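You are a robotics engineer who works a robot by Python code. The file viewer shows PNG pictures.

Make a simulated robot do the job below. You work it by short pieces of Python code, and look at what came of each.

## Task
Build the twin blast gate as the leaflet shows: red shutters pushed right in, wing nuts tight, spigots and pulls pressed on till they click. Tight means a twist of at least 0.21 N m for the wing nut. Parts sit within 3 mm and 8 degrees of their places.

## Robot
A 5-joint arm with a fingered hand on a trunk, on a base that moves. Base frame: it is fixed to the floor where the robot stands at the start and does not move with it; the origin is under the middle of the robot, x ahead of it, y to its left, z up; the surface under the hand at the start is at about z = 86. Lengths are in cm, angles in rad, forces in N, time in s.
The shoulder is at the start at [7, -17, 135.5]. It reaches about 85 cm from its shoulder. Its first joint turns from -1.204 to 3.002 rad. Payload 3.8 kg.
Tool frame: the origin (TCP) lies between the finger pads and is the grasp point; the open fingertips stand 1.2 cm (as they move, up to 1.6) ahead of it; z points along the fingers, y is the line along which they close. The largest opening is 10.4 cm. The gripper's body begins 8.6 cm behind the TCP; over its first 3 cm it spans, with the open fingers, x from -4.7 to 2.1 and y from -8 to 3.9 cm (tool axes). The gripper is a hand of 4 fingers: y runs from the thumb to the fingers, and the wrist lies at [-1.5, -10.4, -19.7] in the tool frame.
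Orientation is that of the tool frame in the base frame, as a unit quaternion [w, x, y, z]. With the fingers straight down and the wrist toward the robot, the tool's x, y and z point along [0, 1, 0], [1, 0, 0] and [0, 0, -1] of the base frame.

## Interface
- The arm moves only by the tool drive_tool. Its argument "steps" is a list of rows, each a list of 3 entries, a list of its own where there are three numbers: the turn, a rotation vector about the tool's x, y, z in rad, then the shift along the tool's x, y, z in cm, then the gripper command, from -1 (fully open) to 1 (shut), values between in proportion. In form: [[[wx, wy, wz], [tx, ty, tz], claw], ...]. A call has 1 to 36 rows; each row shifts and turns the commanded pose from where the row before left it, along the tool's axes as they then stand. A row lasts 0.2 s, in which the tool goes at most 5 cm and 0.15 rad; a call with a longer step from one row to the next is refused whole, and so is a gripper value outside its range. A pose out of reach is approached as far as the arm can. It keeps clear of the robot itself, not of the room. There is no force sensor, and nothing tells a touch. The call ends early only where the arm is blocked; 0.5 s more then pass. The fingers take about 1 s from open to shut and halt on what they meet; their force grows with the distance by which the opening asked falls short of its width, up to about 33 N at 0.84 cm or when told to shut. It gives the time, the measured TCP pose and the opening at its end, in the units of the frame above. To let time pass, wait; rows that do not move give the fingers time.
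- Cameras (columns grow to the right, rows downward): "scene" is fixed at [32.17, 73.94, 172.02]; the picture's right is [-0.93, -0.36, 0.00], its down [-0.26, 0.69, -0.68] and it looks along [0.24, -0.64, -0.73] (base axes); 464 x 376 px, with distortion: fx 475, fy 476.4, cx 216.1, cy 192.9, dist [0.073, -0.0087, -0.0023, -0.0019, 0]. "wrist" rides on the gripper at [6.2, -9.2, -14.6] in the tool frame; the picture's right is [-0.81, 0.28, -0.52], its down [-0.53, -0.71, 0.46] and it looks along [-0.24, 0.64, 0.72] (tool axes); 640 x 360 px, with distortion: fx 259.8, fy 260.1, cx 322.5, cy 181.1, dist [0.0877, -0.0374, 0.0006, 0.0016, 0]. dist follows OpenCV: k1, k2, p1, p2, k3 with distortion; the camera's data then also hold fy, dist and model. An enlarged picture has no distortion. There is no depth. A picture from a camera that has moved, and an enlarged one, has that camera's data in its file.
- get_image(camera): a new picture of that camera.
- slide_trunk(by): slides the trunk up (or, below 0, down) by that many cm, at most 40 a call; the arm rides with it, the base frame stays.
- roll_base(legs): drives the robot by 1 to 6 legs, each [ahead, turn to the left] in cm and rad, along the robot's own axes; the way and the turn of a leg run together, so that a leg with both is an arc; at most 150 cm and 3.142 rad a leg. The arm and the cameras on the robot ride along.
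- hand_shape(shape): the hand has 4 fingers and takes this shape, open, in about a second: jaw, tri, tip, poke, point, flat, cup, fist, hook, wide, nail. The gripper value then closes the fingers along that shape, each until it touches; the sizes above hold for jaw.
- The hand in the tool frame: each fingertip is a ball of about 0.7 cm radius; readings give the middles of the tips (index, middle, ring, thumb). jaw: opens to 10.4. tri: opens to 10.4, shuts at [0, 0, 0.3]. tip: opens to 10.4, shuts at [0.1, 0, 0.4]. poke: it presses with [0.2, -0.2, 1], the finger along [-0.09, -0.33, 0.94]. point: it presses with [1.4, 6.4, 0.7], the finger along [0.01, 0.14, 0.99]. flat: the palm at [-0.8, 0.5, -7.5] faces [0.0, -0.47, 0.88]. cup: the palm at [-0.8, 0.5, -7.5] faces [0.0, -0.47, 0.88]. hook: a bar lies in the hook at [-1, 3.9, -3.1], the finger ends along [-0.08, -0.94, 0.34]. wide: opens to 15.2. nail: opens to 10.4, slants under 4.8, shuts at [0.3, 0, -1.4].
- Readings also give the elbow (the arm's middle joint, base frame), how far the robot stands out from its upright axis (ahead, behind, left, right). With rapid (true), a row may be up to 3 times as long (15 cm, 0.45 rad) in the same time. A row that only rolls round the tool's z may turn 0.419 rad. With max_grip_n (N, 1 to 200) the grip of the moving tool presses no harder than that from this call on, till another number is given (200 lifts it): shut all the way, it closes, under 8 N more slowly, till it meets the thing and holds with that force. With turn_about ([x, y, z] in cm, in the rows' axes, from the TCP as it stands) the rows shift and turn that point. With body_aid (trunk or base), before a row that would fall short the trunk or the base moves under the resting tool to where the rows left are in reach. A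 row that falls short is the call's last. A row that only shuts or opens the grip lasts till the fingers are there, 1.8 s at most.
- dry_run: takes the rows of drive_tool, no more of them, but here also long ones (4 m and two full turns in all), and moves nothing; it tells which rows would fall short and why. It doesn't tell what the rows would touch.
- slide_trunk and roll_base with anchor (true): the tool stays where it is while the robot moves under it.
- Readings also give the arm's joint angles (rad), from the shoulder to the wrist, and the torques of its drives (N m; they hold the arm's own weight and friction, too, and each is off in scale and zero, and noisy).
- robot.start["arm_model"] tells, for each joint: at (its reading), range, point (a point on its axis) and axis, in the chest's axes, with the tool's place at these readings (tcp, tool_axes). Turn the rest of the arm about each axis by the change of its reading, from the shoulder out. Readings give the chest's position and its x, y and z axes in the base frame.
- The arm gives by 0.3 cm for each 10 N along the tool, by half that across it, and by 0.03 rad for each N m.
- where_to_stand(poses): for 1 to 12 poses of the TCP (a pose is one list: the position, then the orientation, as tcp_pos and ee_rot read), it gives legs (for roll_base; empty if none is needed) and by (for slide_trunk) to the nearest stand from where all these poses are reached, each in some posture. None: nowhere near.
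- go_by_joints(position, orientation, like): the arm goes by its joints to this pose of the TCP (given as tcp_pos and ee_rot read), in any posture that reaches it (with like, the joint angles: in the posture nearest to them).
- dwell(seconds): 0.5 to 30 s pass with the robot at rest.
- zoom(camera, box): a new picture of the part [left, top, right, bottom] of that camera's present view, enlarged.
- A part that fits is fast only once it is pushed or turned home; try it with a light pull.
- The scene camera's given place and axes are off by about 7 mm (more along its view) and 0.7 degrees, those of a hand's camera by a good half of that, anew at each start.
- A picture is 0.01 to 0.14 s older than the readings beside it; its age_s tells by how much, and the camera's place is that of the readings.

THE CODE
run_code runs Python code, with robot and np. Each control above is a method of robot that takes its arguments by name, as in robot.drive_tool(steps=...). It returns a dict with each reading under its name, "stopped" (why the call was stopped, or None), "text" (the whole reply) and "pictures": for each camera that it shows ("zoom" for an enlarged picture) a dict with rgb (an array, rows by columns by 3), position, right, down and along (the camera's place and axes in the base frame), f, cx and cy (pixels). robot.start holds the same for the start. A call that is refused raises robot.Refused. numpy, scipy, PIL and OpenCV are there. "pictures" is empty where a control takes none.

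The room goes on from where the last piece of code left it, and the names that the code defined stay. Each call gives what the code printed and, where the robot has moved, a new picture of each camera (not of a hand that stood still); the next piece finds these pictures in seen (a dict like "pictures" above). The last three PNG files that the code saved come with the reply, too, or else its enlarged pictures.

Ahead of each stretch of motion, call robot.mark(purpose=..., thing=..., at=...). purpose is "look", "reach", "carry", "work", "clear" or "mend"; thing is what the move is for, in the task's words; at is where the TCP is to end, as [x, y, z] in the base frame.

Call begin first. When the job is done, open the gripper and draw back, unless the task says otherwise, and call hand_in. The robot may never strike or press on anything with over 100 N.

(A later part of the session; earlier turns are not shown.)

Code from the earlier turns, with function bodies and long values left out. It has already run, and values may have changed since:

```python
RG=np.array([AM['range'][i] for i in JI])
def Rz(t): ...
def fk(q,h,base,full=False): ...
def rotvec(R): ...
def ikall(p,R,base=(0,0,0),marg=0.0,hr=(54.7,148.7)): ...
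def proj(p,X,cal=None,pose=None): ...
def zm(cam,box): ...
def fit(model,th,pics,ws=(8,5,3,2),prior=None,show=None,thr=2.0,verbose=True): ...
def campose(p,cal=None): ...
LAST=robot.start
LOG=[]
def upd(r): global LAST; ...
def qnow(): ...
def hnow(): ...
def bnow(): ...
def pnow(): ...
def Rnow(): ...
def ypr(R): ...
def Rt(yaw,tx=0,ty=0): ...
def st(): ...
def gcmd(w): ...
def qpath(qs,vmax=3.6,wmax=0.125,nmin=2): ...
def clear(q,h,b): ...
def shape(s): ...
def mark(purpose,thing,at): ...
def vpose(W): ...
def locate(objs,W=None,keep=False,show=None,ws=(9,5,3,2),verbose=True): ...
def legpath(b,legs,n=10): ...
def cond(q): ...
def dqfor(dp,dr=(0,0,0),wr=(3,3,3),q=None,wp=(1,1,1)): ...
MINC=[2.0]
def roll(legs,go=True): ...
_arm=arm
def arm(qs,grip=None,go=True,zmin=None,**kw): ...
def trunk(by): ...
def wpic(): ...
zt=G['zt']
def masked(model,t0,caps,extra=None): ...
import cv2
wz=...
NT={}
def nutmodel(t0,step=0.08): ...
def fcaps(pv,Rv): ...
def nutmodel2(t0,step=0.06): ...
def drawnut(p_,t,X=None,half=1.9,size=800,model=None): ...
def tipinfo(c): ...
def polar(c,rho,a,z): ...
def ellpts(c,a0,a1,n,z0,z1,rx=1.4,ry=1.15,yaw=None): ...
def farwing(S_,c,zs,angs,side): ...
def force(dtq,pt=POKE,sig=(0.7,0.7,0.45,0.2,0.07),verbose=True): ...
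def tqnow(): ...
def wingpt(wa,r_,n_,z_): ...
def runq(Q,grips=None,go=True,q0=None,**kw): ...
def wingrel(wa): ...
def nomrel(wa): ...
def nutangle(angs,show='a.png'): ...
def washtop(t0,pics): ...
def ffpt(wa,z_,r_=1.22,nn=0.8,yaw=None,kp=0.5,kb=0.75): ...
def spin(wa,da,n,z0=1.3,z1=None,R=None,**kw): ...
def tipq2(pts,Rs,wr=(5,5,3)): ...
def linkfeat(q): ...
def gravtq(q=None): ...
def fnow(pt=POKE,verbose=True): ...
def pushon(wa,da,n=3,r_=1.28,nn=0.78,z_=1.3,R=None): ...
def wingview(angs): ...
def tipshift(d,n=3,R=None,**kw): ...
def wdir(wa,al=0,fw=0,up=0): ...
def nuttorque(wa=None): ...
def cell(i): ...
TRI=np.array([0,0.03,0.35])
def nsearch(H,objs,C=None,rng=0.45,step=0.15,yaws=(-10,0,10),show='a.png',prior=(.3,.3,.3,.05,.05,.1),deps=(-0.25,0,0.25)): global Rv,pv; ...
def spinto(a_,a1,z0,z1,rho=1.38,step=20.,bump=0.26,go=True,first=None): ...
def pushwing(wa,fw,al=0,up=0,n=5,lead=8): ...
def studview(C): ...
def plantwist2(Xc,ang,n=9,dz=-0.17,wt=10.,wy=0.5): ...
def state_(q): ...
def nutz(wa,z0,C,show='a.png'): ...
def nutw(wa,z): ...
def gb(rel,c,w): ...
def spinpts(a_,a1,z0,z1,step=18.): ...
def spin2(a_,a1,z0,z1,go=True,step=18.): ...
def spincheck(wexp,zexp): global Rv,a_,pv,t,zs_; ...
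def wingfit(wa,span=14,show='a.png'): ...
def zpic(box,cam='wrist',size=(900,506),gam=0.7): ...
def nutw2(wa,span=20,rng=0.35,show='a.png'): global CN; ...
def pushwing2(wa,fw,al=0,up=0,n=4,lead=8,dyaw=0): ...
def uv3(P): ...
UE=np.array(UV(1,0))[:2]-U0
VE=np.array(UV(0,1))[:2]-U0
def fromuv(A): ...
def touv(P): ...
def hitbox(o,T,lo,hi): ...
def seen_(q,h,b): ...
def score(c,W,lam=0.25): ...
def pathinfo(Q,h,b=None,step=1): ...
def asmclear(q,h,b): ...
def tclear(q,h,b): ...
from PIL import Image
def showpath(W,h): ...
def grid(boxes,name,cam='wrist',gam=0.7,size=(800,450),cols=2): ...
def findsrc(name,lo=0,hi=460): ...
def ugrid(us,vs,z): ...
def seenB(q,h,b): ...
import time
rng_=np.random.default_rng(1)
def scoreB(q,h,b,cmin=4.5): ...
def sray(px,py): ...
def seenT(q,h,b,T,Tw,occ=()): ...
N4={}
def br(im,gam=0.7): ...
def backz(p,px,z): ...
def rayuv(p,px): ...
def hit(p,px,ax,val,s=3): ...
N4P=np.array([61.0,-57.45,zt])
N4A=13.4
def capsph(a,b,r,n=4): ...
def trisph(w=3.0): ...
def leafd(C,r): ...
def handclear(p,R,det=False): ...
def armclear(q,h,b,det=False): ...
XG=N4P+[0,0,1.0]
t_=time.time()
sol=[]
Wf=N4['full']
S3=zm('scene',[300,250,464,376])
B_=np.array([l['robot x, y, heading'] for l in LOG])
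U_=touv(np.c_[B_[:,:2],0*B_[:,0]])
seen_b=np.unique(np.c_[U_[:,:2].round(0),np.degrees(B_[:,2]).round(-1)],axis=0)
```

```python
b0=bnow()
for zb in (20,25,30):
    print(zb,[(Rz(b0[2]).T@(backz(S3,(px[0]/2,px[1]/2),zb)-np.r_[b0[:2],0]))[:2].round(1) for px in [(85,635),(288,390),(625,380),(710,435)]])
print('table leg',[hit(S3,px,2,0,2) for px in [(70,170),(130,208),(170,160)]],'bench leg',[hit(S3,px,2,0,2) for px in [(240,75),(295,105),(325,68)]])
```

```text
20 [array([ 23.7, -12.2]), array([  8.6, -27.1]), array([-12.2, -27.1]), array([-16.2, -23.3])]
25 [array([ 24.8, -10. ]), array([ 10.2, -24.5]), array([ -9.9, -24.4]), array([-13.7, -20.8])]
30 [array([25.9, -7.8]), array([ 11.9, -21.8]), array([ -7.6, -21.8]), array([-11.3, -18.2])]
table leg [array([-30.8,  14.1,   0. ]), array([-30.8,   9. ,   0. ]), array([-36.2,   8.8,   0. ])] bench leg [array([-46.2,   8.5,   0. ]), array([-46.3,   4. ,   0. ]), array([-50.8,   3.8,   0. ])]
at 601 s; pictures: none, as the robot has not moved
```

```python
b0=bnow();h_=hnow()
def legs_to(b0,uv,hd,back=True):
    T=fromuv([uv[0],uv[1],0])[0,:2];d=T-b0[:2];a=np.arctan2(d[1],d[0])+(np.pi if back else 0);w=lambda x:(x+np.pi)%(2*np.pi)-np.pi
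    return [(0,w(a-b0[2])),((-1 if back else 1)*np.linalg.norm(d),0),(0,w(np.radians(hd)-a))]
def uvd(du,dv,dz=0): return np.r_[du*UE+dv*VE,dz]
for uv,hd in [((-22,-26.5),38),((-23,-26.5),42),((-24,-26.5),44),((-25,-27),45)]:
    L=legs_to(b0,uv,hd);b1=legpath(b0,L,3)[-1];print(uv,hd,[(round(d,1),round(np.degrees(a))) for d,a in L])
    for nm,X,yw in [('grasp',XG,85),('above',XG+uvd(0,0,2.2),85),('side',XG+uvd(-7.5,-1.5,2.6),85),('grasp90',XG,90)]:
        R_=Rt(yw,0,-3 if yw==90 else 0);s=[x for x in ikall(X-R_@TRI,R_,b1,marg=0.03,hr=(90,147)) if x[0][0]<0]
        for q,h in s: print('   ',nm,q.round(2),'h %.1f'%h,np.round(cond(q),1),{k:round(v,1) for k,v in {**handclear(*fk(q,h,b1),True),**armclear(q,h,b1,True)}.items() if v<6})
```

```text
(-22, -26.5) 38 [(0, 64), (np.float64(-25.3), 0), (0, -49)]
    grasp [-1.03  1.71  0.7   1.33  1.01] h 119.2 [2.  5.9] {'leaf': np.float64(3.7), 'wall': np.float64(2.6), 'table': np.float64(3.6), 'leafA': np.float64(5.2), 'wallA': np.float64(2.6)}
    above [-1.03  1.71  0.7   1.33  1.01] h 121.4 [2.  5.9] {'leaf': np.float64(2.6), 'wall': np.float64(2.6), 'table': np.float64(5.8), 'leafA': np.float64(5.2), 'wallA': np.float64(2.6)}
    side [-1.07  1.62  0.52  1.5   0.91] h 121.0 [2.7 7.6] {'leaf': np.float64(5.6), 'wall': np.float64(4.1), 'hose': np.float64(1.1), 'sandbelt': np.float64(3.5), 'hoseA': np.float64(1.1), 'sandbeltA': np.float64(1.9), 'wallA': np.float64(4.1)}
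    grasp90 [-1.03  1.7   0.71  1.33  0.91] h 119.7 [1.9 5.8] {'leaf': np.float64(3.2), 'wall': np.float64(2.8), 'table': np.float64(3.6), 'leafA': np.float64(5.1), 'wallA': np.float64(2.8)}
(-23, -26.5) 42 [(0, 64), (np.float64(-26.3), 0), (0, -45)]
    grasp [-1.04  1.63  0.67  1.33  0.99] h 121.0 [1.9 5.8] {'leaf': np.float64(3.7), 'wall': np.float64(2.6), 'table': np.float64(3.6), 'leafA': np.float64(5.1), 'wallA': np.float64(2.6)}
    above [-1.04  1.63  0.67  1.33  0.99] h 123.2 [1.9 5.8] {'leaf': np.float64(2.6), 'wall': np.float64(2.6), 'table': np.float64(5.8), 'leafA': np.float64(5.1), 'wallA': np.float64(2.6)}
    side [-1.08  1.54  0.49  1.51  0.9 ] h 122.3 [2.7 7.6] {'leaf': np.float64(5.6), 'wall': np.float64(4.1), 'hose': np.float64(1.1), 'sandbelt': np.float64(3.5), 'hoseA': np.float64(1.1), 'sandbeltA': np.float64(2.0), 'wallA': np.float64(4.1)}
    grasp90 [-1.05  1.63  0.68  1.32  0.89] h 121.4 [1.9 5.6] {'leaf': np.float64(3.2), 'wall': np.float64(2.8), 'table': np.float64(3.6), 'leafA': np.float64(5.1), 'wallA': np.float64(2.8)}
(-24, -26.5) 44 [(0, 63), (np.float64(-27.3), 0), (0, -42)]
    grasp [-1.04  1.6   0.66  1.31  0.99] h 121.9 [1.9 5.6] {'leaf': np.float64(3.7), 'wall': np.float64(2.6), 'table': np.float64(3.6), 'leafA': np.float64(5.1), 'wallA': np.float64(2.6)}
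    above [-1.04  1.6   0.66  1.31  0.99] h 124.1 [1.9 5.6] {'leaf': np.float64(2.6), 'wall': np.float64(2.6), 'table': np.float64(5.8), 'leafA': np.float64(5.2), 'wallA': np.float64(2.6)}
    side [-1.08  1.51  0.49  1.49  0.9 ] h 123.3 [2.6 7.3] {'leaf': np.float64(5.6), 'wall': np.float64(4.1), 'hose': np.float64(1.1), 'sandbelt': np.float64(3.5), 'hoseA': np.float64(1.1), 'sandbeltA': np.float64(2.0), 'wallA': np.float64(4.1)}
    grasp90 [-1.05  1.59  0.68  1.31  0.89] h 122.2 [1.8 5.5] {'leaf': np.float64(3.2), 'wall': np.float64(2.8), 'table': np.float64(3.6), 'leafA': np.float64(5.1), 'wallA': np.float64(2.8)}
(-25, -27) 45 [(0, 62), (np.float64(-28.1), 0), (0, -40)]
    grasp [-1.04  1.59  0.65  1.32  1.01] h 121.4 [2.  5.8] {'leaf': np.float64(3.7), 'wall': np.float64(2.6), 'table': np.float64(3.6), 'leafA': np.float64(5.2), 'wallA': np.float64(2.6)}
    above [-1.04  1.59  0.65  1.32  1.01] h 123.6 [2.  5.8] {'leaf': np.float64(2.6), 'wall': np.float64(2.6), 'table': np.float64(5.8), 'leafA': np.float64(5.2), 'wallA': np.float64(2.6)}
    side [-1.07  1.51  0.47  1.5   0.91] h 123.0 [2.7 7.5] {'leaf': np.float64(5.6), 'wall': np.float64(4.1), 'hose': np.float64(1.1), 'sandbelt': np.float64(3.5), 'hoseA': np.float64(1.1), 'sandbeltA': np.float64(1.9), 'wallA': np.float64(4.1)}
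    grasp90 [-1.04  1.59  0.66  1.32  0.9 ] h 121.8 [1.9 5.7] {'leaf': np.float64(3.2), 'wall': np.float64(2.8), 'table': np.float64(3.6), 'leafA': np.float64(5.1), 'wallA': np.float64(2.8)}
at 601 s; pictures: none, as the robot has not moved
```

```python
def allclear(q,h,b):
    d={**handclear(*fk(q,h,b),True),**armclear(q,h,b,True)};c=clear(q,h,b)
    for k in ('swbox','lever','upright'): d[k]=c[k]
    d['asm']=asmclear(q,h,b);return d
def worst(S_,lim=8):
    o={}
    for s in S_:
        for k,v in allclear(*s).items(): o[k]=min(o.get(k,99),v)
    return {k:round(float(v),1) for k,v in o.items() if v<lim}
def near_ik(p,R,b,marg=0.03): return [x for x in ikall(p,R,b,marg=marg,hr=(90,148)) if x[0][0]<0][0]
L4=legs_to(b0,(-24,-26),43);b1=legpath(b0,L4,3)[-1];print([(round(d,1),round(np.degrees(a))) for d,a in L4],MINC)
RG4=Rt(88,0,-4);RS4=Rt(84,0,-2)
qg,hg=near_ik(XG-RG4@TRI,RG4,b1);qs,hs=near_ik(XG+uvd(-6,-0.5,2.8)-RS4@TRI,RS4,b1);print(qg.round(2),hg,qs.round(2),hs)
print('grasp',worst([(qg,hg+d,b1) for d in (0,1,2.2)]))
print('descent',worst([(qs,h,b1) for h in np.arange(hs,h_,1)]))
for qr in ([-1.05,1.6,1.4,0.9,0.9],[-1.06,1.55,1.2,1.2,0.9],[-1.06,1.5,1.05,1.4,0.9],[-1.06,1.6,1.2,1.3,0.9]):
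    qr=np.array(qr);print(qr,'tcp',touv(fk(qr,h_,b0)[0])[0].round(0),touv(fk(qr,h_,b1)[0])[0].round(0))
    Q=qpath(np.vstack([qnow(),[-1.07,1.8,0.85,1.55,-0.2],qr]),4,0.14);print('  retract',len(Q),worst([(q,h_,b0) for q in Q]))
    print('  drive',worst([(qr,h_,b) for b in legpath(b0,L4,16)]))
    Q=qpath(np.vstack([qr,qs]),2,0.07);print('  reach',worst([(q,h_,b1) for q in Q]),touv(fk(qs,h_,b1)[0])[0].round(0))
```

```text
[(0, 64), (np.float64(-27.4), 0), (0, -44)] [2.0]
[-1.04  1.58  0.75  1.22  0.88] 123.98930422160058 [-1.06  1.52  0.59  1.37  0.9 ] 125.30738423124123
grasp {'leaf': 2.0, 'wall': 3.5, 'table': 3.5, 'leafA': 5.5, 'sandbeltA': 6.1, 'wallA': 3.5}
descent {'leaf': 1.6, 'wall': 4.0, 'hose': 2.4, 'sandbelt': 4.2, 'table': 6.4, 'hoseA': 2.4, 'sandbeltA': 2.6, 'wallA': 4.0}
[-1.05  1.6   1.4   0.9   0.9 ] tcp [-13.  17.  96.] [-21.  27.  96.]
  retract 21 {'leaf': 4.9, 'wall': 6.4}
  drive {'leaf': 2.4, 'leafA': 2.5, 'sandbeltA': 6.5, 'asm': -0.7}
  reach {'leaf': -1.5, 'wall': 4.0, 'hose': 2.4, 'sandbelt': 4.2, 'leafA': 1.4, 'hoseA': 2.4, 'sandbeltA': 2.6, 'wallA': 4.0} [-40.  44. 104.]
[-1.06  1.55  1.2   1.2   0.9 ] tcp [-18.  17.  99.] [-26.  28.  99.]
  retract 21 {'leaf': 5.0, 'wall': 6.4}
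  drive {'leaf': -0.7, 'leafA': -0.7, 'sandbeltA': 5.2, 'lever': 7.7, 'asm': 1.5}
  reach {'leaf': -1.5, 'wall': 4.0, 'hose': 2.4, 'sandbelt': 4.2, 'leafA': 2.3, 'hoseA': 2.4, 'sandbeltA': 2.6, 'wallA': 4.0} [-40.  44. 104.]
[-1.06  1.5   1.05  1.4   0.9 ] tcp [-22.  16. 100.] [-30.  29. 100.]
  retract 21 {'leaf': 5.1, 'wall': 6.4}
  drive {'leaf': -2.4, 'wall': 7.1, 'sandbelt': 6.5, 'leafA': -2.4, 'sandbeltA': 3.9, 'wallA': 7.0, 'swbox': 7.7, 'lever': 5.4, 'asm': 3.2}
  reach {'leaf': -0.6, 'wall': 4.0, 'hose': 2.4, 'sandbelt': 4.0, 'leafA': 5.4, 'hoseA': 2.4, 'sandbeltA': 2.6, 'wallA': 4.0} [-40.  44. 104.]
[-1.06  1.6   1.2   1.3   0.9 ] tcp [-17.  17. 101.] [-25.  27. 101.]
  retract 21 {'leaf': 5.0, 'wall': 6.4}
  drive {'leaf': -0.6, 'leafA': -0.6, 'sandbeltA': 6.5, 'lever': 7.0, 'asm': 3.6}
  reach {'leaf': -1.5, 'wall': 4.0, 'hose': 2.4, 'sandbelt': 4.2, 'leafA': 1.1, 'hoseA': 2.4, 'sandbeltA': 2.6, 'wallA': 4.0} [-40.  44. 104.]
at 601 s; pictures: none, as the robot has not moved
```

```python
BP=legpath(b0,L4,7)
def mn(S_): return min(min(allclear(*s).values()) for s in S_)
def evalr(qr,qv_):
    if np.any(qr<RG[:,0]+0.04) or np.any(qr>RG[:,1]-0.04) or np.any(qv_<RG[:,0]+0.04): return -9,0,0,0
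    a=mn([(qr,h_,b) for b in BP])
    r_=mn([(qnow()*(1-t)+qr*t,h_,b0) for t in np.linspace(0.1,1,7)])
    S_=[(qr*(1-t)+qv_*t,h_,b1) for t in np.linspace(0.15,1,5)]+[(qv_*(1-t)+qs*t,h_,b1) for t in np.linspace(0.2,0.85,4)]
    c=min(min(v+(0 if k.startswith('leaf') else 1.0) for k,v in allclear(*s).items()) for s in S_)
    L=np.linalg.norm(qr-qnow())+np.linalg.norm(qv_-qr)+np.linalg.norm(qs-qv_)
    return min(a,7)+min(r_,5)+2*min(c,3.3)-0.8*L,a,r_,c
best=(None,)
qr=np.array([-1.06,1.75,1.5,1.4,0.6]);qv_=np.array([-1.08,1.5,0.8,1.6,0.7]);sc=evalr(qr,qv_);t_=time.time();it=0
while time.time()-t_<45:
    it+=1;sg=0.15*max(0.15,1-(time.time()-t_)/45)
    a_=qr+rng_.normal(0,sg,5)*(rng_.random(5)<0.4);c_=qv_+rng_.normal(0,sg,5)*(rng_.random(5)<0.4);s2=evalr(a_,c_)
    if s2[0]>sc[0]: qr,qv_,sc=a_,c_,s2
print(it,qr.round(2),qv_.round(2),np.round(sc,1))
Q=qpath(np.vstack([qnow(),qr]),3,0.1);print('retract',len(Q),worst([(q,h_,b0) for q in Q]),touv(fk(qr,h_,b0)[0]).round(0))
print('drive',worst([(qr,h_,b) for b in legpath(b0,L4,16)]))
Q=qpath(np.vstack([qr,qv_,qs]),2,0.07);print('reach',worst([(q,h_,b1) for q in Q]),[touv(fk(q,h_,b1)[0])[0].round(0).tolist() for q in Q[::3]])
```

```text
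1649 [-0.82  1.84  1.31  1.83  0.4 ] [-1.1   1.48  0.67  2.15  1.13] [12.9  7.1  5.9  2. ]
retract 22 {'leaf': 5.9, 'wall': 6.4} [[ -7.  16. 118.]]
drive {'leaf': 7.4, 'wall': 7.1, 'leafA': 7.7, 'wallA': 7.1, 'swbox': 7.6, 'lever': 7.9, 'upright': 7.9}
reach {'leaf': 1.6, 'wall': 4.0, 'hose': 0.7, 'sandbelt': 1.2, 'leafA': 3.2, 'hoseA': 0.7, 'sandbeltA': 0.8, 'wallA': 4.0} [[-15.0, 23.0, 118.0], [-18.0, 24.0, 117.0], [-23.0, 25.0, 116.0], [-27.0, 26.0, 115.0], [-31.0, 26.0, 114.0], [-36.0, 26.0, 114.0], [-40.0, 27.0, 113.0], [-40.0, 30.0, 110.0], [-40.0, 33.0, 108.0], [-40.0, 37.0, 105.0], [-40.0, 42.0, 104.0]]
at 601 s; pictures: none, as the robot has not moved
```

```python
hT=148.0
def evalr(qr):
    if np.any(qr<RG[:,0]+0.04) or np.any(qr>RG[:,1]-0.04): return -9,0,0,0
    a=mn([(qr,hT,b) for b in BP])
    r_=mn([(qnow()*(1-t)+qr*t,hT,b0) for t in np.linspace(0.1,1,5)])
    S_=[(qr*(1-t)+qs*t,hT,b1) for t in np.linspace(0.1,0.95,10)]
    c=min(min(v+(0 if k.startswith('leaf') else 1.0) for k,v in allclear(*s).items()) for s in S_)
    L=np.linalg.norm(qr-qnow())+np.linalg.norm(qs-qr)
    return min(a,7)+min(r_,5)+2*min(c,3.3)-0.8*L,a,r_,c
qr=np.array([-0.9,1.84,1.2,1.8,0.5]);sc=evalr(qr);t_=time.time();it=0
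while time.time()-t_<25:
    it+=1;sg=0.15*max(0.15,1-(time.time()-t_)/25)
    a_=qr+rng_.normal(0,sg,5)*(rng_.random(5)<0.5);s2=evalr(a_)
    if s2[0]>sc[0]: qr,sc=a_,s2
print(it,qr.round(2),np.round(sc,1))
Q=qpath(np.vstack([qnow(),qr]),3,0.1);print('retract',len(Q),worst([(q,hT,b0) for q in Q]),touv(fk(qr,hT,b0)[0]).round(0))
print('drive',worst([(qr,hT,b) for b in legpath(b0,L4,16)]))
Q=qpath(np.vstack([qr,qs]),2,0.07);print('reach',worst([(q,hT,b1) for q in Q]),[touv(fk(q,hT,b1)[0])[0].round(0).tolist() for q in Q[::3]])
print('descent',worst([(qs,h,b1) for h in np.arange(hs,hT,1)]))
for s in [(qs,hT,b1),(qr,hT,b1),(qr,hT,b0)]: print(touv(fk(*s,True)[2]).round(0).tolist())
```

```text
918 [-1.1   1.63  1.11  1.56  0.26] [16.6  7.   7.9  3.3]
retract 22 {'wall': 6.4} [[-18.  17. 112.]]
drive {'leaf': 7.0, 'wall': 7.0, 'leafA': 7.4, 'sandbeltA': 7.2, 'wallA': 7.0, 'swbox': 7.6, 'lever': 7.6}
reach {'leaf': 3.3, 'wall': 4.0, 'hose': 2.4, 'sandbelt': 4.2, 'hoseA': 2.4, 'sandbeltA': 2.6, 'wallA': 4.0} [[-26.0, 28.0, 112.0], [-27.0, 31.0, 112.0], [-30.0, 34.0, 111.0], [-33.0, 38.0, 111.0], [-36.0, 41.0, 112.0], [-40.0, 43.0, 113.0]]
descent {'leaf': 1.6, 'wall': 4.0, 'hose': 2.4, 'sandbelt': 4.2, 'table': 6.4, 'hoseA': 2.4, 'sandbeltA': 2.6, 'wallA': 4.0}
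[[-23.0, -14.0, 148.0], [-26.0, -8.0, 148.0], [-43.0, 22.0, 145.0], [-50.0, 47.0, 132.0], [-47.0, 46.0, 128.0]]
[[-23.0, -14.0, 148.0], [-26.0, -8.0, 148.0], [-40.0, 23.0, 146.0], [-37.0, 42.0, 125.0], [-34.0, 38.0, 123.0]]
[[-1.0, -21.0, 148.0], [-6.0, -17.0, 148.0], [-29.0, 8.0, 146.0], [-33.0, 27.0, 125.0], [-29.0, 24.0, 123.0]]
at 601 s; pictures: none, as the robot has not moved
```

```python
mark('reach','fourth wing nut',XG-RG4@TRI)
trunk(hT-hnow())
qr=np.array([-1.08,1.65,1.11,1.56,0.3])
print(worst([(q,hnow(),bnow()) for q in qpath(np.vstack([qnow(),qr]),3,0.1)]))
r=arm(qr,zmin=105);st()
L4=legs_to(bnow(),(-24,-26),43);print(L4,worst([(qnow(),hnow(),b) for b in legpath(bnow(),L4,16)]))
assert mn([(qnow(),hnow(),b) for b in legpath(bnow(),L4,16)])>5
r=roll(L4);st();print(touv(np.r_[bnow()[:2],0]))
```

```text
{'wall': 6.4}
t 606.2 tcp [ 41.06 -33.25 113.16] ypr [115.41  -25.722 -13.872] w 0.0 q [-1.079  1.649  1.108  1.562  0.304] h 148.28 base [-1.19   1.06  22.849] moderr [-0.015 -0.05  -0.185] [-0.001 -0.001 -0.002] tq [ 3.92  7.74 -1.88  0.82  0.28]
[(0, np.float64(1.1225374958872978)), (np.float64(-27.384402672714828), 0), (0, np.float64(-0.7708448622262138))] {'leaf': 7.8, 'wall': 6.5, 'sandbeltA': 7.8, 'wallA': 6.5, 'swbox': 7.1, 'lever': 7.7}
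t 613.2 tcp [ 48.98 -43.79 113.29] ypr [135.946 -25.846 -13.851] w 0.0 q [-1.079  1.649  1.108  1.562  0.302] h 148.34 base [ -2.47  -26.36   43.189] moderr [-0.094 -0.    -0.114] [-0.001  0.002  0.001] tq [ 3.62  8.36 -1.61  0.7   0.23]
[[-24.043 -25.908   0.   ]]
at 613 s; pictures: scene, wrist
```

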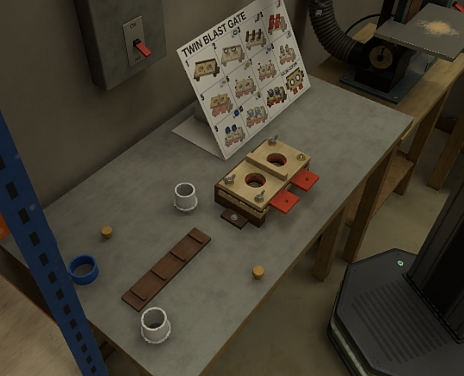

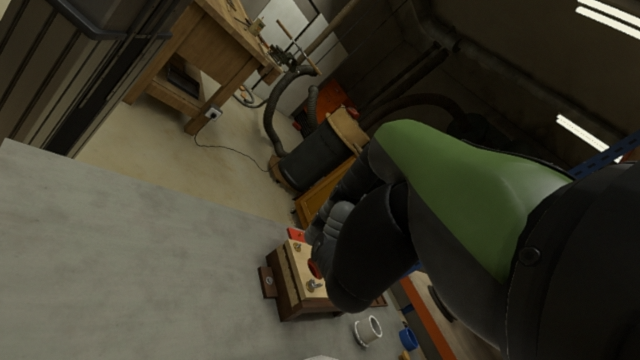

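```python
pv,Rv=locate(['asm5','spigB'],show='a.png');print(pv-pnow(),np.degrees(rotvec(Rv@Rnow().T)))
b1=bnow()
qg,hg=near_ik(XG-RG4@TRI,RG4,b1);qs,hs=near_ik(XG+uvd(-6.2,-0.5,2.8)-RS4@TRI,RS4,b1);print(qg.round(2),hg,qs.round(2),hs)
Q=qpath(np.vstack([qnow(),qs]),2,0.07);print('reach',worst([(q,hnow(),b1) for q in Q]))
print('descent',worst([(qs,h,b1) for h in np.arange(hs,hT,1)]))
```

```text
vis [ 48.819 -44.03  113.49 ] [135.781 -25.643 -13.715] adj [-1.354  0.507 -2.595 -0.198 -0.16   0.019] n [('asm5', 105), ('spigB', 125)] med 0.33 inl 0.99
[-0.161 -0.24   0.2  ] [-0.236 -0.059 -0.102]
[-1.04  1.58  0.75  1.21  0.88] 124.20565140760212 [-1.06  1.51  0.58  1.37  0.89] 125.41939365923346
reach {'leaf': 3.3, 'wall': 3.9, 'hose': 2.2, 'sandbelt': 4.1, 'hoseA': 2.2, 'sandbeltA': 2.4, 'wallA': 3.9}
descent {'leaf': 1.8, 'wall': 4.0, 'hose': 2.2, 'sandbelt': 4.1, 'table': 6.4, 'hoseA': 2.2, 'sandbeltA': 2.4, 'wallA': 4.0}
at 613 s; pictures: a.png
```

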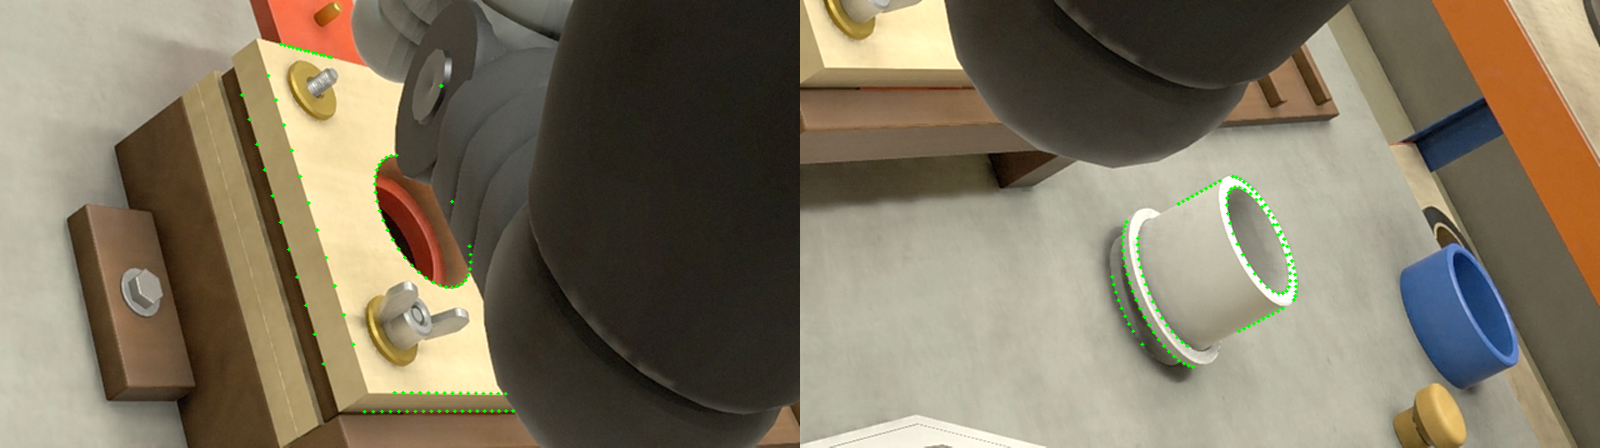

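```python
shape('tri')
r=_arm(qs,gcmd(3.0),True,vmax=2.6,wmax=0.09);st()
print(np.array(LAST['fingertips']),worst([(qnow(),hnow(),bnow())]))
```

```text
t 617.4 tcp [ 58.55 -63.13 112.92] ypr [83.92   0.017 -1.838] w 3.08 q [-1.058  1.517  0.579  1.374  0.895] h 148.34 base [ -2.48  -26.38   43.221] moderr [-0.164  0.022 -0.163] [ 0.001  0.002 -0.002] tq [ 0.9   8.97 -3.24  0.33  0.2 ]
[[ 0.89  2.3   0.4 ]
 [-0.83  2.19  0.41]
 [-2.49 -0.64 -5.51]
 [-0.01 -2.29  0.23]] {'leaf': 4.2, 'wall': 3.9, 'hose': 2.3, 'sandbelt': 4.2, 'hoseA': 2.3, 'sandbeltA': 2.6, 'wallA': 3.9}
at 617 s; pictures: scene, wrist
```

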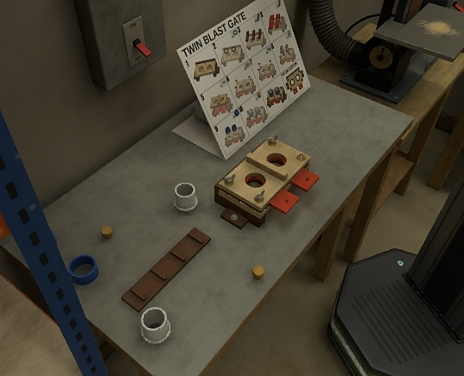

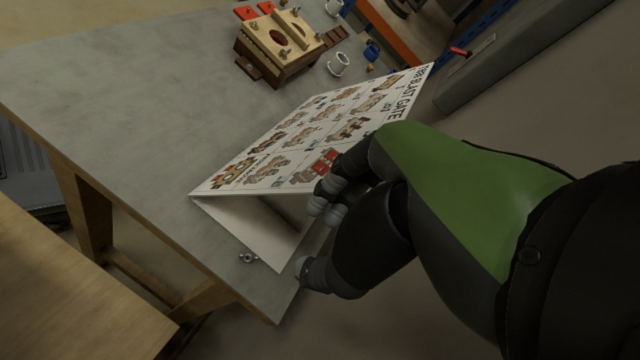

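```python
pv,Rv=locate(['asm5','spigB']);print(pv-pnow(),np.degrees(rotvec(Rv@Rnow().T)));W=locate.W
t0=np.r_[N4P,0,0,np.radians(N4A)]
pz=wz(W,N4P+[0,0,0.9],6);pz.pop('mask',None)
pts={'plate back':[-32.45,49.96,zt+0.2],'front':[-32.38,30.6,zt+0.2],'tabcorner':[-38.26,54.07,zt],'tabfront':[-38.4,0,zt]}
ims=[]
for k,v in pts.items():
    X=fromuv(v)[0];p_=wz(W,X,6);im=br(p_['rgb']).copy();u_,v_=proj(p_,X)[0];cv2.circle(im,(int(u_),int(v_)),4,(255,0,0),1);ims.append(im)
Image.fromarray(np.vstack([np.hstack(ims[:2]),np.hstack(ims[2:])])).save('b.png')
t4=fit(nutmodel(t0,0.06),t0,[pz],ws=(14,9,5,3),prior=[.5,.5,.001,.001,.001,.2])
t4=fit(nutmodel2(t4),t4,[pz],ws=(3,2),prior=[.5,.5,.001,.001,.001,.2])
print(t4[:3],np.degrees(t4[5]),touv(t4[:3]))
Image.fromarray(drawnut(pz,t4,half=3.2,model=nutmodel)).save('a.png');N4['b']=pz
```

```text
vis [ 58.39  -63.267 113.032] [83.864  0.051 -1.616] adj [-0.873  2.144 -1.695 -0.101 -0.085  0.057] n [('asm5', 275), ('spigB', 124)] med 0.30 inl 0.99
[-0.16  -0.137  0.112] [-0.011  0.224 -0.056]
fit [ 60.986 -57.418  85.881   0.     -0.      0.185] n 135 med 0.92 inl 0.52
fit [ 60.977 -57.425  85.881   0.      0.      0.185] n 176 med 0.75 inl 0.6
[ 60.977 -57.425  85.881] 10.608962085701814 [[-33.981  44.033  85.881]]
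at 617 s; pictures: b.png, a.png
```

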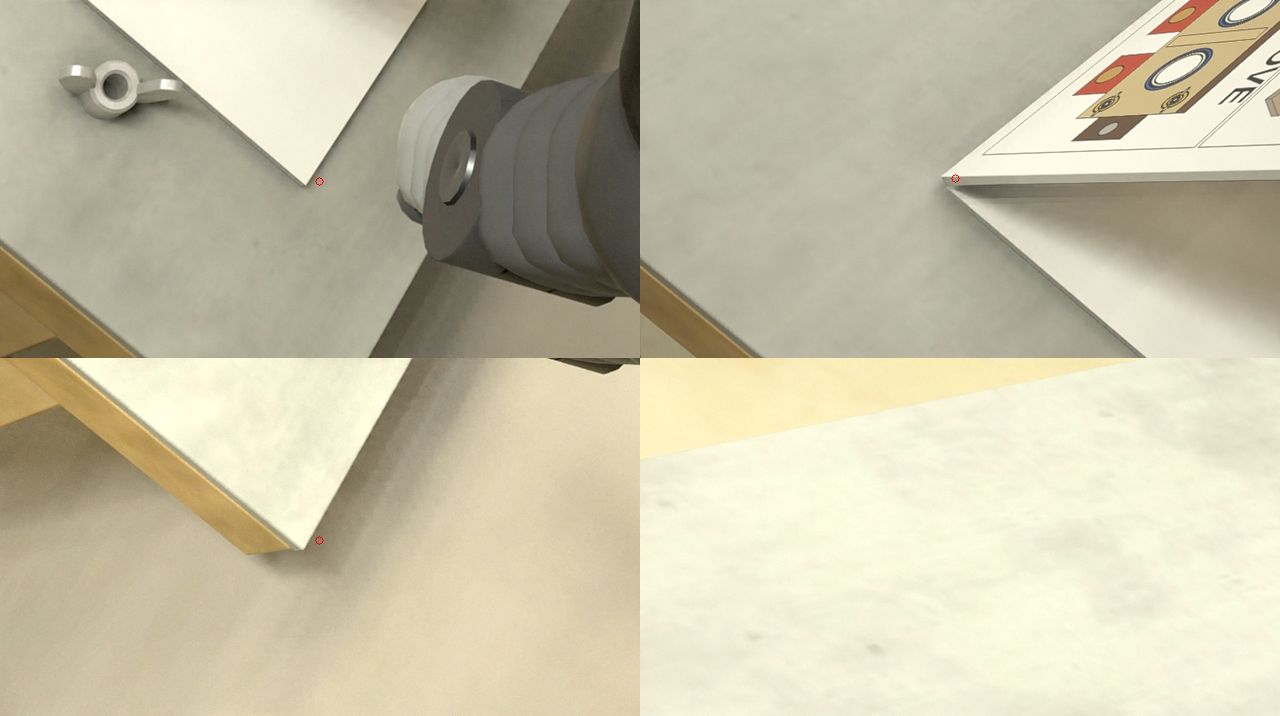

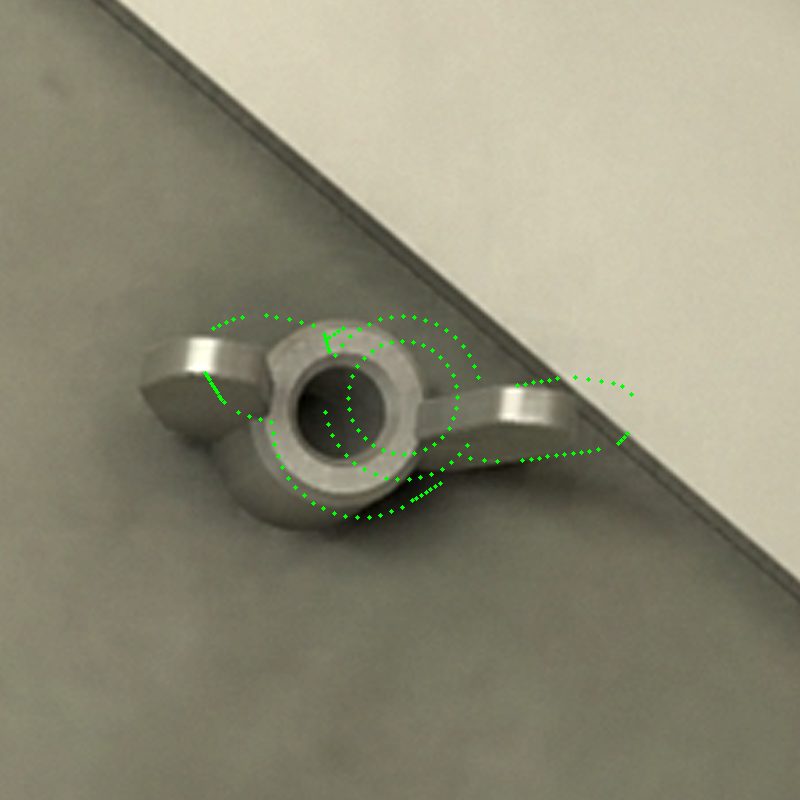

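```python
g_=br(pz['rgb']);X=backz(pz,(116,86),zt+0.97);print(X,X-N4P)
t0=np.r_[X[:2],zt,0,0,np.radians(N4A)]
t4=fit(nutmodel(t0,0.06),t0,[pz],ws=(6,4,3),prior=[.5,.5,.001,.001,.001,.2])
t4=fit(nutmodel2(t4),t4,[pz],ws=(3,2),prior=[.5,.5,.001,.001,.001,.2])
print(t4[:3],np.degrees(t4[5]),touv(t4[:3]),'in reading frame',touv(t4[:3]+pnow()-pv))
Image.fromarray(drawnut(pz,t4,half=3.2,model=nutmodel)).save('a.png')
for k,v,px in [('plate back',[-32.45,49.96,zt+0.2],(306,184)),('front',[-32.38,30.6,zt+0.2],(943-640,184)),('tabcorner',[-38.26,54.07,zt],(305,548-358))]:
    p_=wz(W,fromuv(v)[0],6);print(k,touv(backz(p_,px,v[2])).round(2))
print('hand uv',touv(pv))
```

```text
[ 55.267 -57.166  86.851] [-5.733  0.284  0.97 ]
numpy/_core/fromnumeric.py:3860: RuntimeWarning: Mean of empty slice.
  return _methods._mean(a, axis=axis, dtype=dtype,
numpy/_core/_methods.py:144: RuntimeWarning: invalid value encountered in scalar divide
  ret = ret.dtype.type(ret / rcount)
fit [ 55.267 -57.166  85.881   0.      0.      0.234] n 0 med nan inl nan
fit [ 55.267 -57.166  85.881   0.      0.      0.234] n 0 med nan inl nan
[ 55.267 -57.166  85.881] 13.4 [[-35.5    38.522  85.881]] in reading frame [[-35.32   38.632  85.769]]
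plate back [[-32.74  49.68  86.08]]
front [[-32.71  30.51  86.08]]
tabcorner [[-38.62  53.82  85.88]]
hand uv [[-40.336  43.378 113.032]]
at 617 s; pictures: a.png
```

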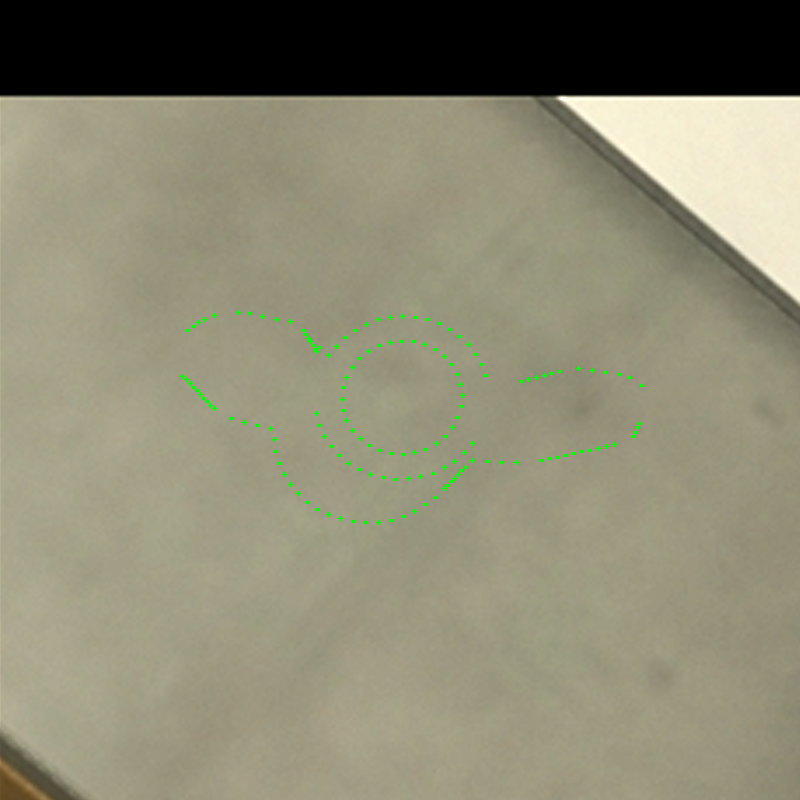

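```python
p_=wz(W,fromuv([-32.45,49.96,zt+0.2])[0],6);X=backz(p_,(116,86),zt+0.97);print(X-N4P)
t0=np.r_[X[:2],zt,0,0,np.radians(N4A)]
t4=fit(nutmodel(t0,0.06),t0,[pz],ws=(6,4,3),prior=[.5,.5,.001,.001,.001,.2])
t4=fit(nutmodel2(t4),t4,[pz],ws=(3,2),prior=[.5,.5,.001,.001,.001,.2])
print(t4[:3],np.degrees(t4[5]),touv(t4[:3]),'in reading frame',touv(t4[:3]+pnow()-pv))
Image.fromarray(drawnut(pz,t4,half=3.2,model=nutmodel)).save('a.png')
```

```text
[-0.406 -0.235  0.97 ]
fit [ 60.594 -57.669  85.881  -0.      0.      0.226] n 227 med 0.36 inl 0.85
fit [ 60.59  -57.669  85.881  -0.001  -0.      0.22 ] n 348 med 0.29 inl 0.9
[ 60.59  -57.669  85.881] 12.600542554935494 [[-34.333  43.741  85.881]] in reading frame [[-34.154  43.851  85.769]]
at 617 s; pictures: a.png
```

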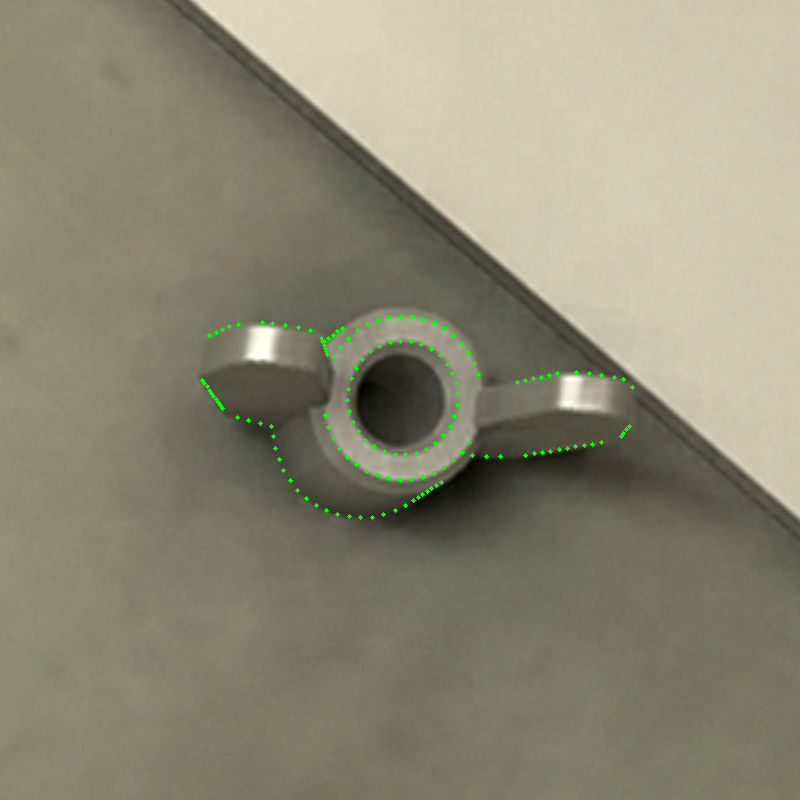

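```python
NT['nut4']=t4.copy();OFF4=pv-pnow()
r=trunk_=upd(robot.slide_trunk(by=float(zt+3.6+0.35-pv[2])));st()
```

```text
t 620.6 tcp [ 58.48 -63.3   89.75] ypr [84.04   0.019 -1.836] w 3.08 q [-1.059  1.515  0.581  1.374  0.894] h 125.21 base [ -2.7   -26.3    43.221] moderr [ 0.114 -0.214 -0.11 ] [-0.001 -0.     0.   ] tq [ 1.31  9.74 -3.31  0.34  0.3 ]
at 621 s; pictures: scene, wrist
```

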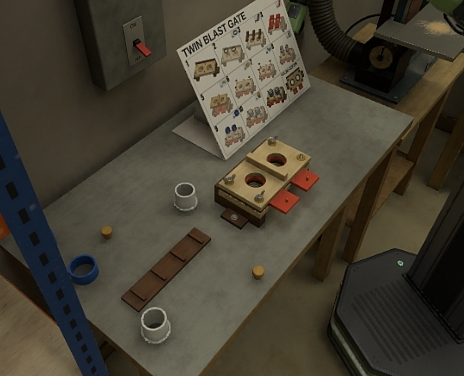

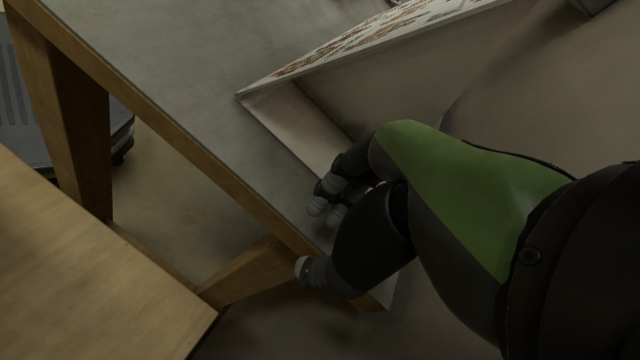

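```python
W=wpic();pv,Rv=vpose(W);print(pv-pnow())
ims=[]
for k,v in {'front':[-32.71,30.51,zt+0.2],'tabcorner':[-38.62,53.82,zt]}.items():
    X=fromuv(v)[0]-OFF4;p_=wz(W,X,6);im=br(p_['rgb']).copy();u_,v_=proj(p_,X)[0];cv2.circle(im,(int(u_),int(v_)),4,(255,0,0),1);ims.append(im)
p_=wz(W,t4[:3]-OFF4,4);im=br(p_['rgb']).copy()
for x in proj(p_,nutmodel(t4,0.1)(t4,campose(p_)[0],0)[0]-OFF4): cv2.circle(im,(int(x[0]),int(x[1])),1,(0,255,0),-1)
ims+=[im,br(wz(W,fromuv([-32.7,40,zt+14])[0],2)['rgb'])]
Image.fromarray(np.vstack([np.hstack(ims[:2]),np.hstack(ims[2:])])).save('b.png')
pv=pnow()+OFF4;Rv=Rnow()
for z_ in (3.1,2.9):
    T=t4[:3]+[0,0,z_];RG4=Rt(89,0,-3.5)
    q_,ep,er=dqfor(T-RG4@TRI-pv,rotvec(RG4@Rv.T),wr=(3,3,3),wp=(1,1,1));p_,R_=fk(q_,hnow(),bnow());print(q_.round(2),ep,er,ypr(R_),worst([(q,hnow(),bnow()) for q in qpath(np.vstack([qnow(),q_]),1,0.03)]))
```

```text
[ 0.023  0.162 -0.028]
[-1.04  1.59  0.72  1.27  0.89] [-0.006  0.003  0.004] [-0.623 -0.738 -0.386] [89.365 -0.646 -2.745] {'leaf': 2.0, 'wall': 3.1, 'hose': 2.3, 'sandbelt': 3.9, 'table': 5.6, 'leafA': 5.5, 'hoseA': 2.3, 'sandbeltA': 2.4, 'wallA': 3.1}
[-1.04  1.59  0.73  1.26  0.89] [-0.004  0.002  0.003] [-0.469 -0.557 -0.291] [89.272 -0.494 -2.929] {'leaf': 2.1, 'wall': 3.2, 'hose': 2.3, 'sandbelt': 3.9, 'table': 5.4, 'leafA': 5.5, 'hoseA': 2.3, 'sandbeltA': 2.4, 'wallA': 3.2}
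at 621 s; pictures: b.png
```

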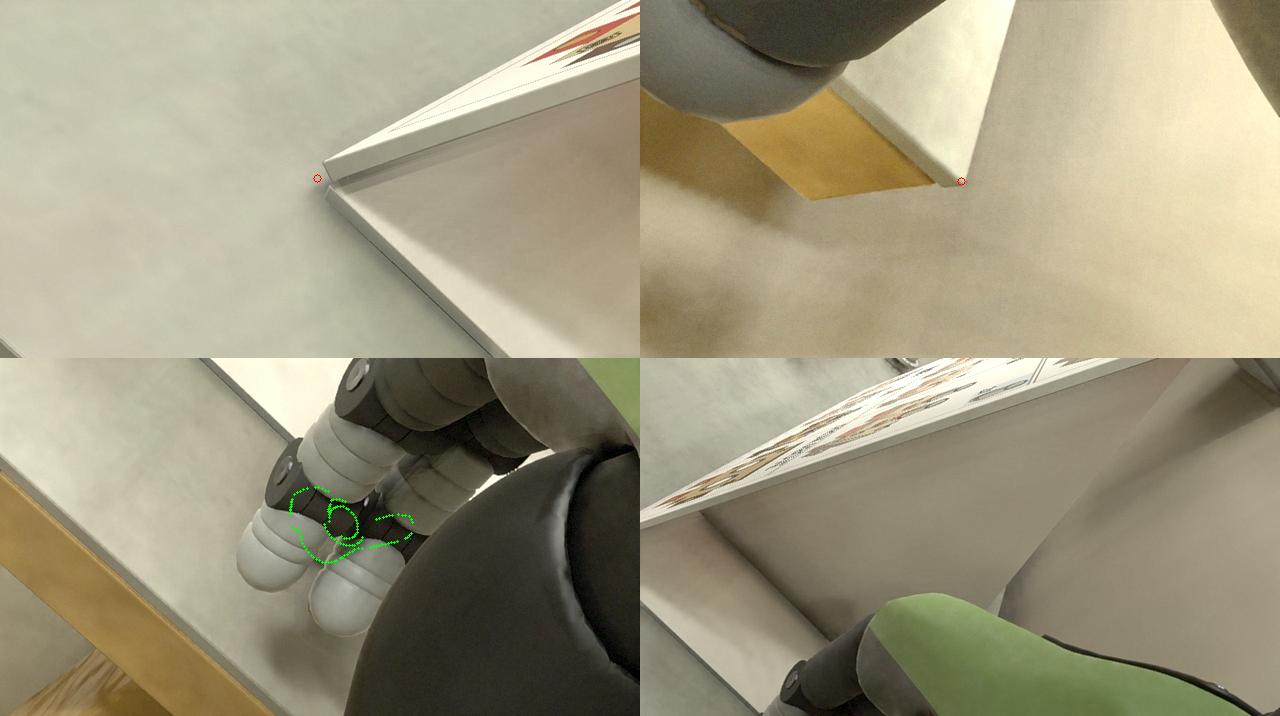

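```python
T=t4[:3]+[0,0,3.05];RG4=Rt(90,0,-3.5)
q_,ep,er=dqfor(T-RG4@TRI-pv,rotvec(RG4@Rv.T),wr=(3,3,3),wp=(1,1,1))
print(worst([(q,hnow(),bnow()) for q in qpath(np.vstack([qnow(),q_]),1,0.03)]))
r=_arm(q_,None,True,vmax=1.5,wmax=0.06);st()
W=wpic();pv,Rv=vpose(W);Xn=t4[:3]-OFF4
p_=wz(W,Xn+[0,0,0.9],6);im=br(p_['rgb']).copy()
for x in proj(p_,nutmodel(t4,0.1)(t4,campose(p_)[0],0)[0]-OFF4): cv2.circle(im,(int(x[0]),int(x[1])),1,(0,255,0),-1)
Image.fromarray(cv2.resize(im,None,fx=2,fy=2)).save('a.png')
```

```text
{'leaf': 2.0, 'wall': 3.1, 'hose': 2.3, 'sandbelt': 3.9, 'table': 5.6, 'leafA': 5.4, 'hoseA': 2.3, 'sandbeltA': 2.4, 'wallA': 3.1}
t 622.2 tcp [ 60.8  -57.45  89.11] ypr [90.12  -0.226 -2.979] w 3.08 q [-1.049  1.597  0.728  1.269  0.874] h 125.2 base [ -2.67  -26.3    43.221] moderr [ 0.102 -0.128 -0.12 ] [-0.     0.002 -0.002] tq [ 3.65  9.87 -3.    0.42  0.29]
at 622 s; pictures: scene, wrist, a.png
```

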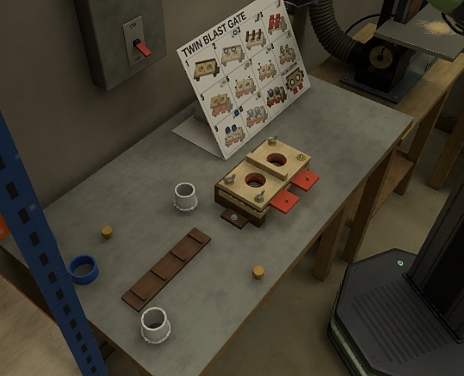

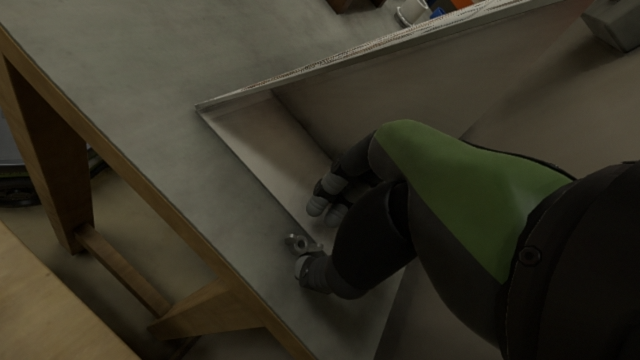

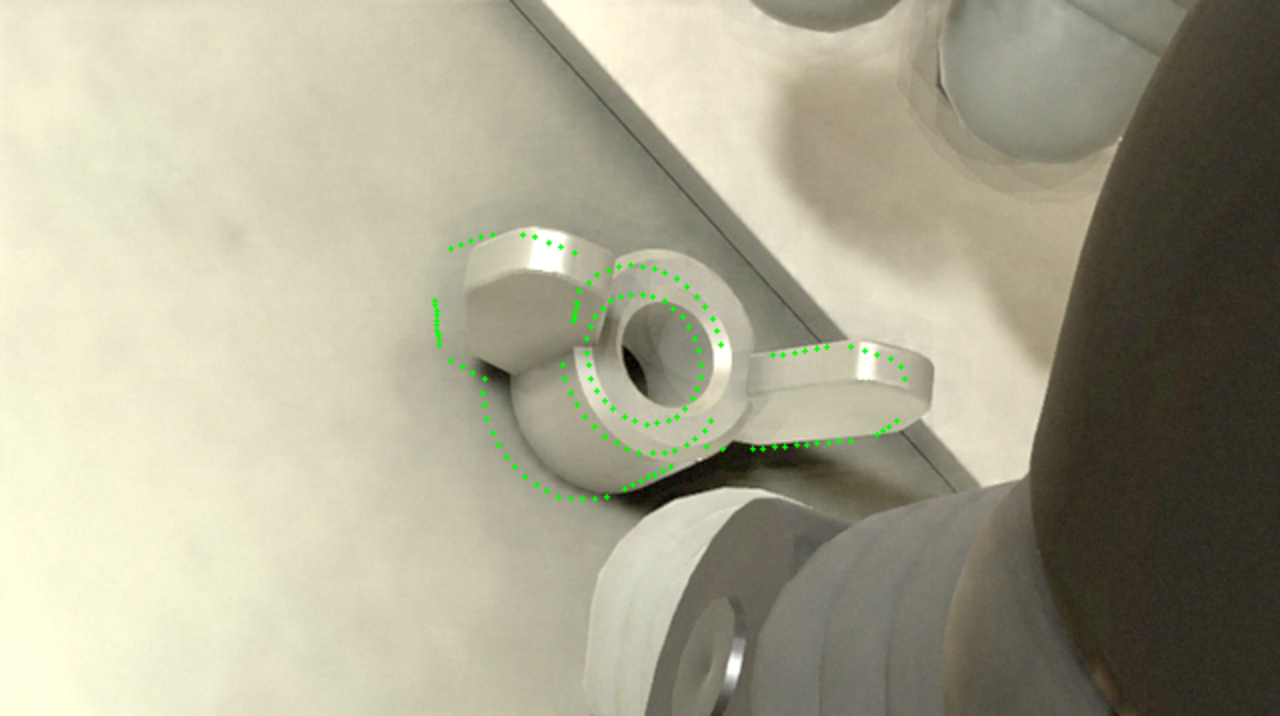

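```python
Xb=backz(p_,(668/2,354/2),zt+0.97);t5=np.r_[Xb[:2],zt,0,0,t4[5]];p_.pop('mask',None)
cp=fcaps(pv,Rv)
for pr in (0.001,0.3):
    t6=fit(masked(nutmodel(t5,0.06),t5,cp),t5,[p_],ws=(8,5,3),prior=[.5,.5,pr,.001,.001,.2]);t6=fit(masked(nutmodel2(t6),t6,cp),t6,[p_],ws=(3,2),prior=[.5,.5,pr,.001,.001,.2])
    print(t6[:3],np.degrees(t6[5]),'in tool',Rv.T@(t6[:3]-pv))
    if pr<0.01: t5=t6.copy()
Image.fromarray(drawnut(p_,t5,half=2.6,model=nutmodel)).save('a.png')
for a_,b_ in [((510,0),(546,0)),((820,342),(857,342))]:
    A_=hit(p_,a_,2,zt,2);o_,d_=rayuv(p_,(a_[0]/2,a_[1]/2));ua_=(o_+d_*(zt-o_[2])/d_[2]);o_,d_=rayuv(p_,(b_[0]/2,b_[1]/2));print(ua_.round(2),(o_+d_*(ua_[0]-o_[0])/d_[0]).round(2))
print(touv(t5[:3]),pv-pnow())
```

```text
fit [ 60.872 -57.44   85.881  -0.     -0.      0.224] n 171 med 0.62 inl 0.74
fit [ 60.873 -57.437  85.881  -0.001  -0.001   0.224] n 275 med 0.31 inl 0.8
[ 60.873 -57.437  85.881] 12.831371487477844 in tool [ 0.151 -0.11   3.257]
fit [ 60.819 -57.505  86.012  -0.001  -0.001   0.23 ] n 173 med 0.34 inl 0.69
fit [ 60.828 -57.493  85.987  -0.002  -0.001   0.229] n 273 med 0.2 inl 0.79
[ 60.828 -57.493  85.987] 13.13945196977462 in tool [ 0.19  -0.166  3.149]
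[-32.49  41.73  85.88] [-32.49  41.87  86.19]
[-32.49  44.93  85.88] [-32.49  45.05  86.2 ]
[[-34.025  43.938  85.881]] [0.052 0.107 0.032]
at 622 s; pictures: a.png
```

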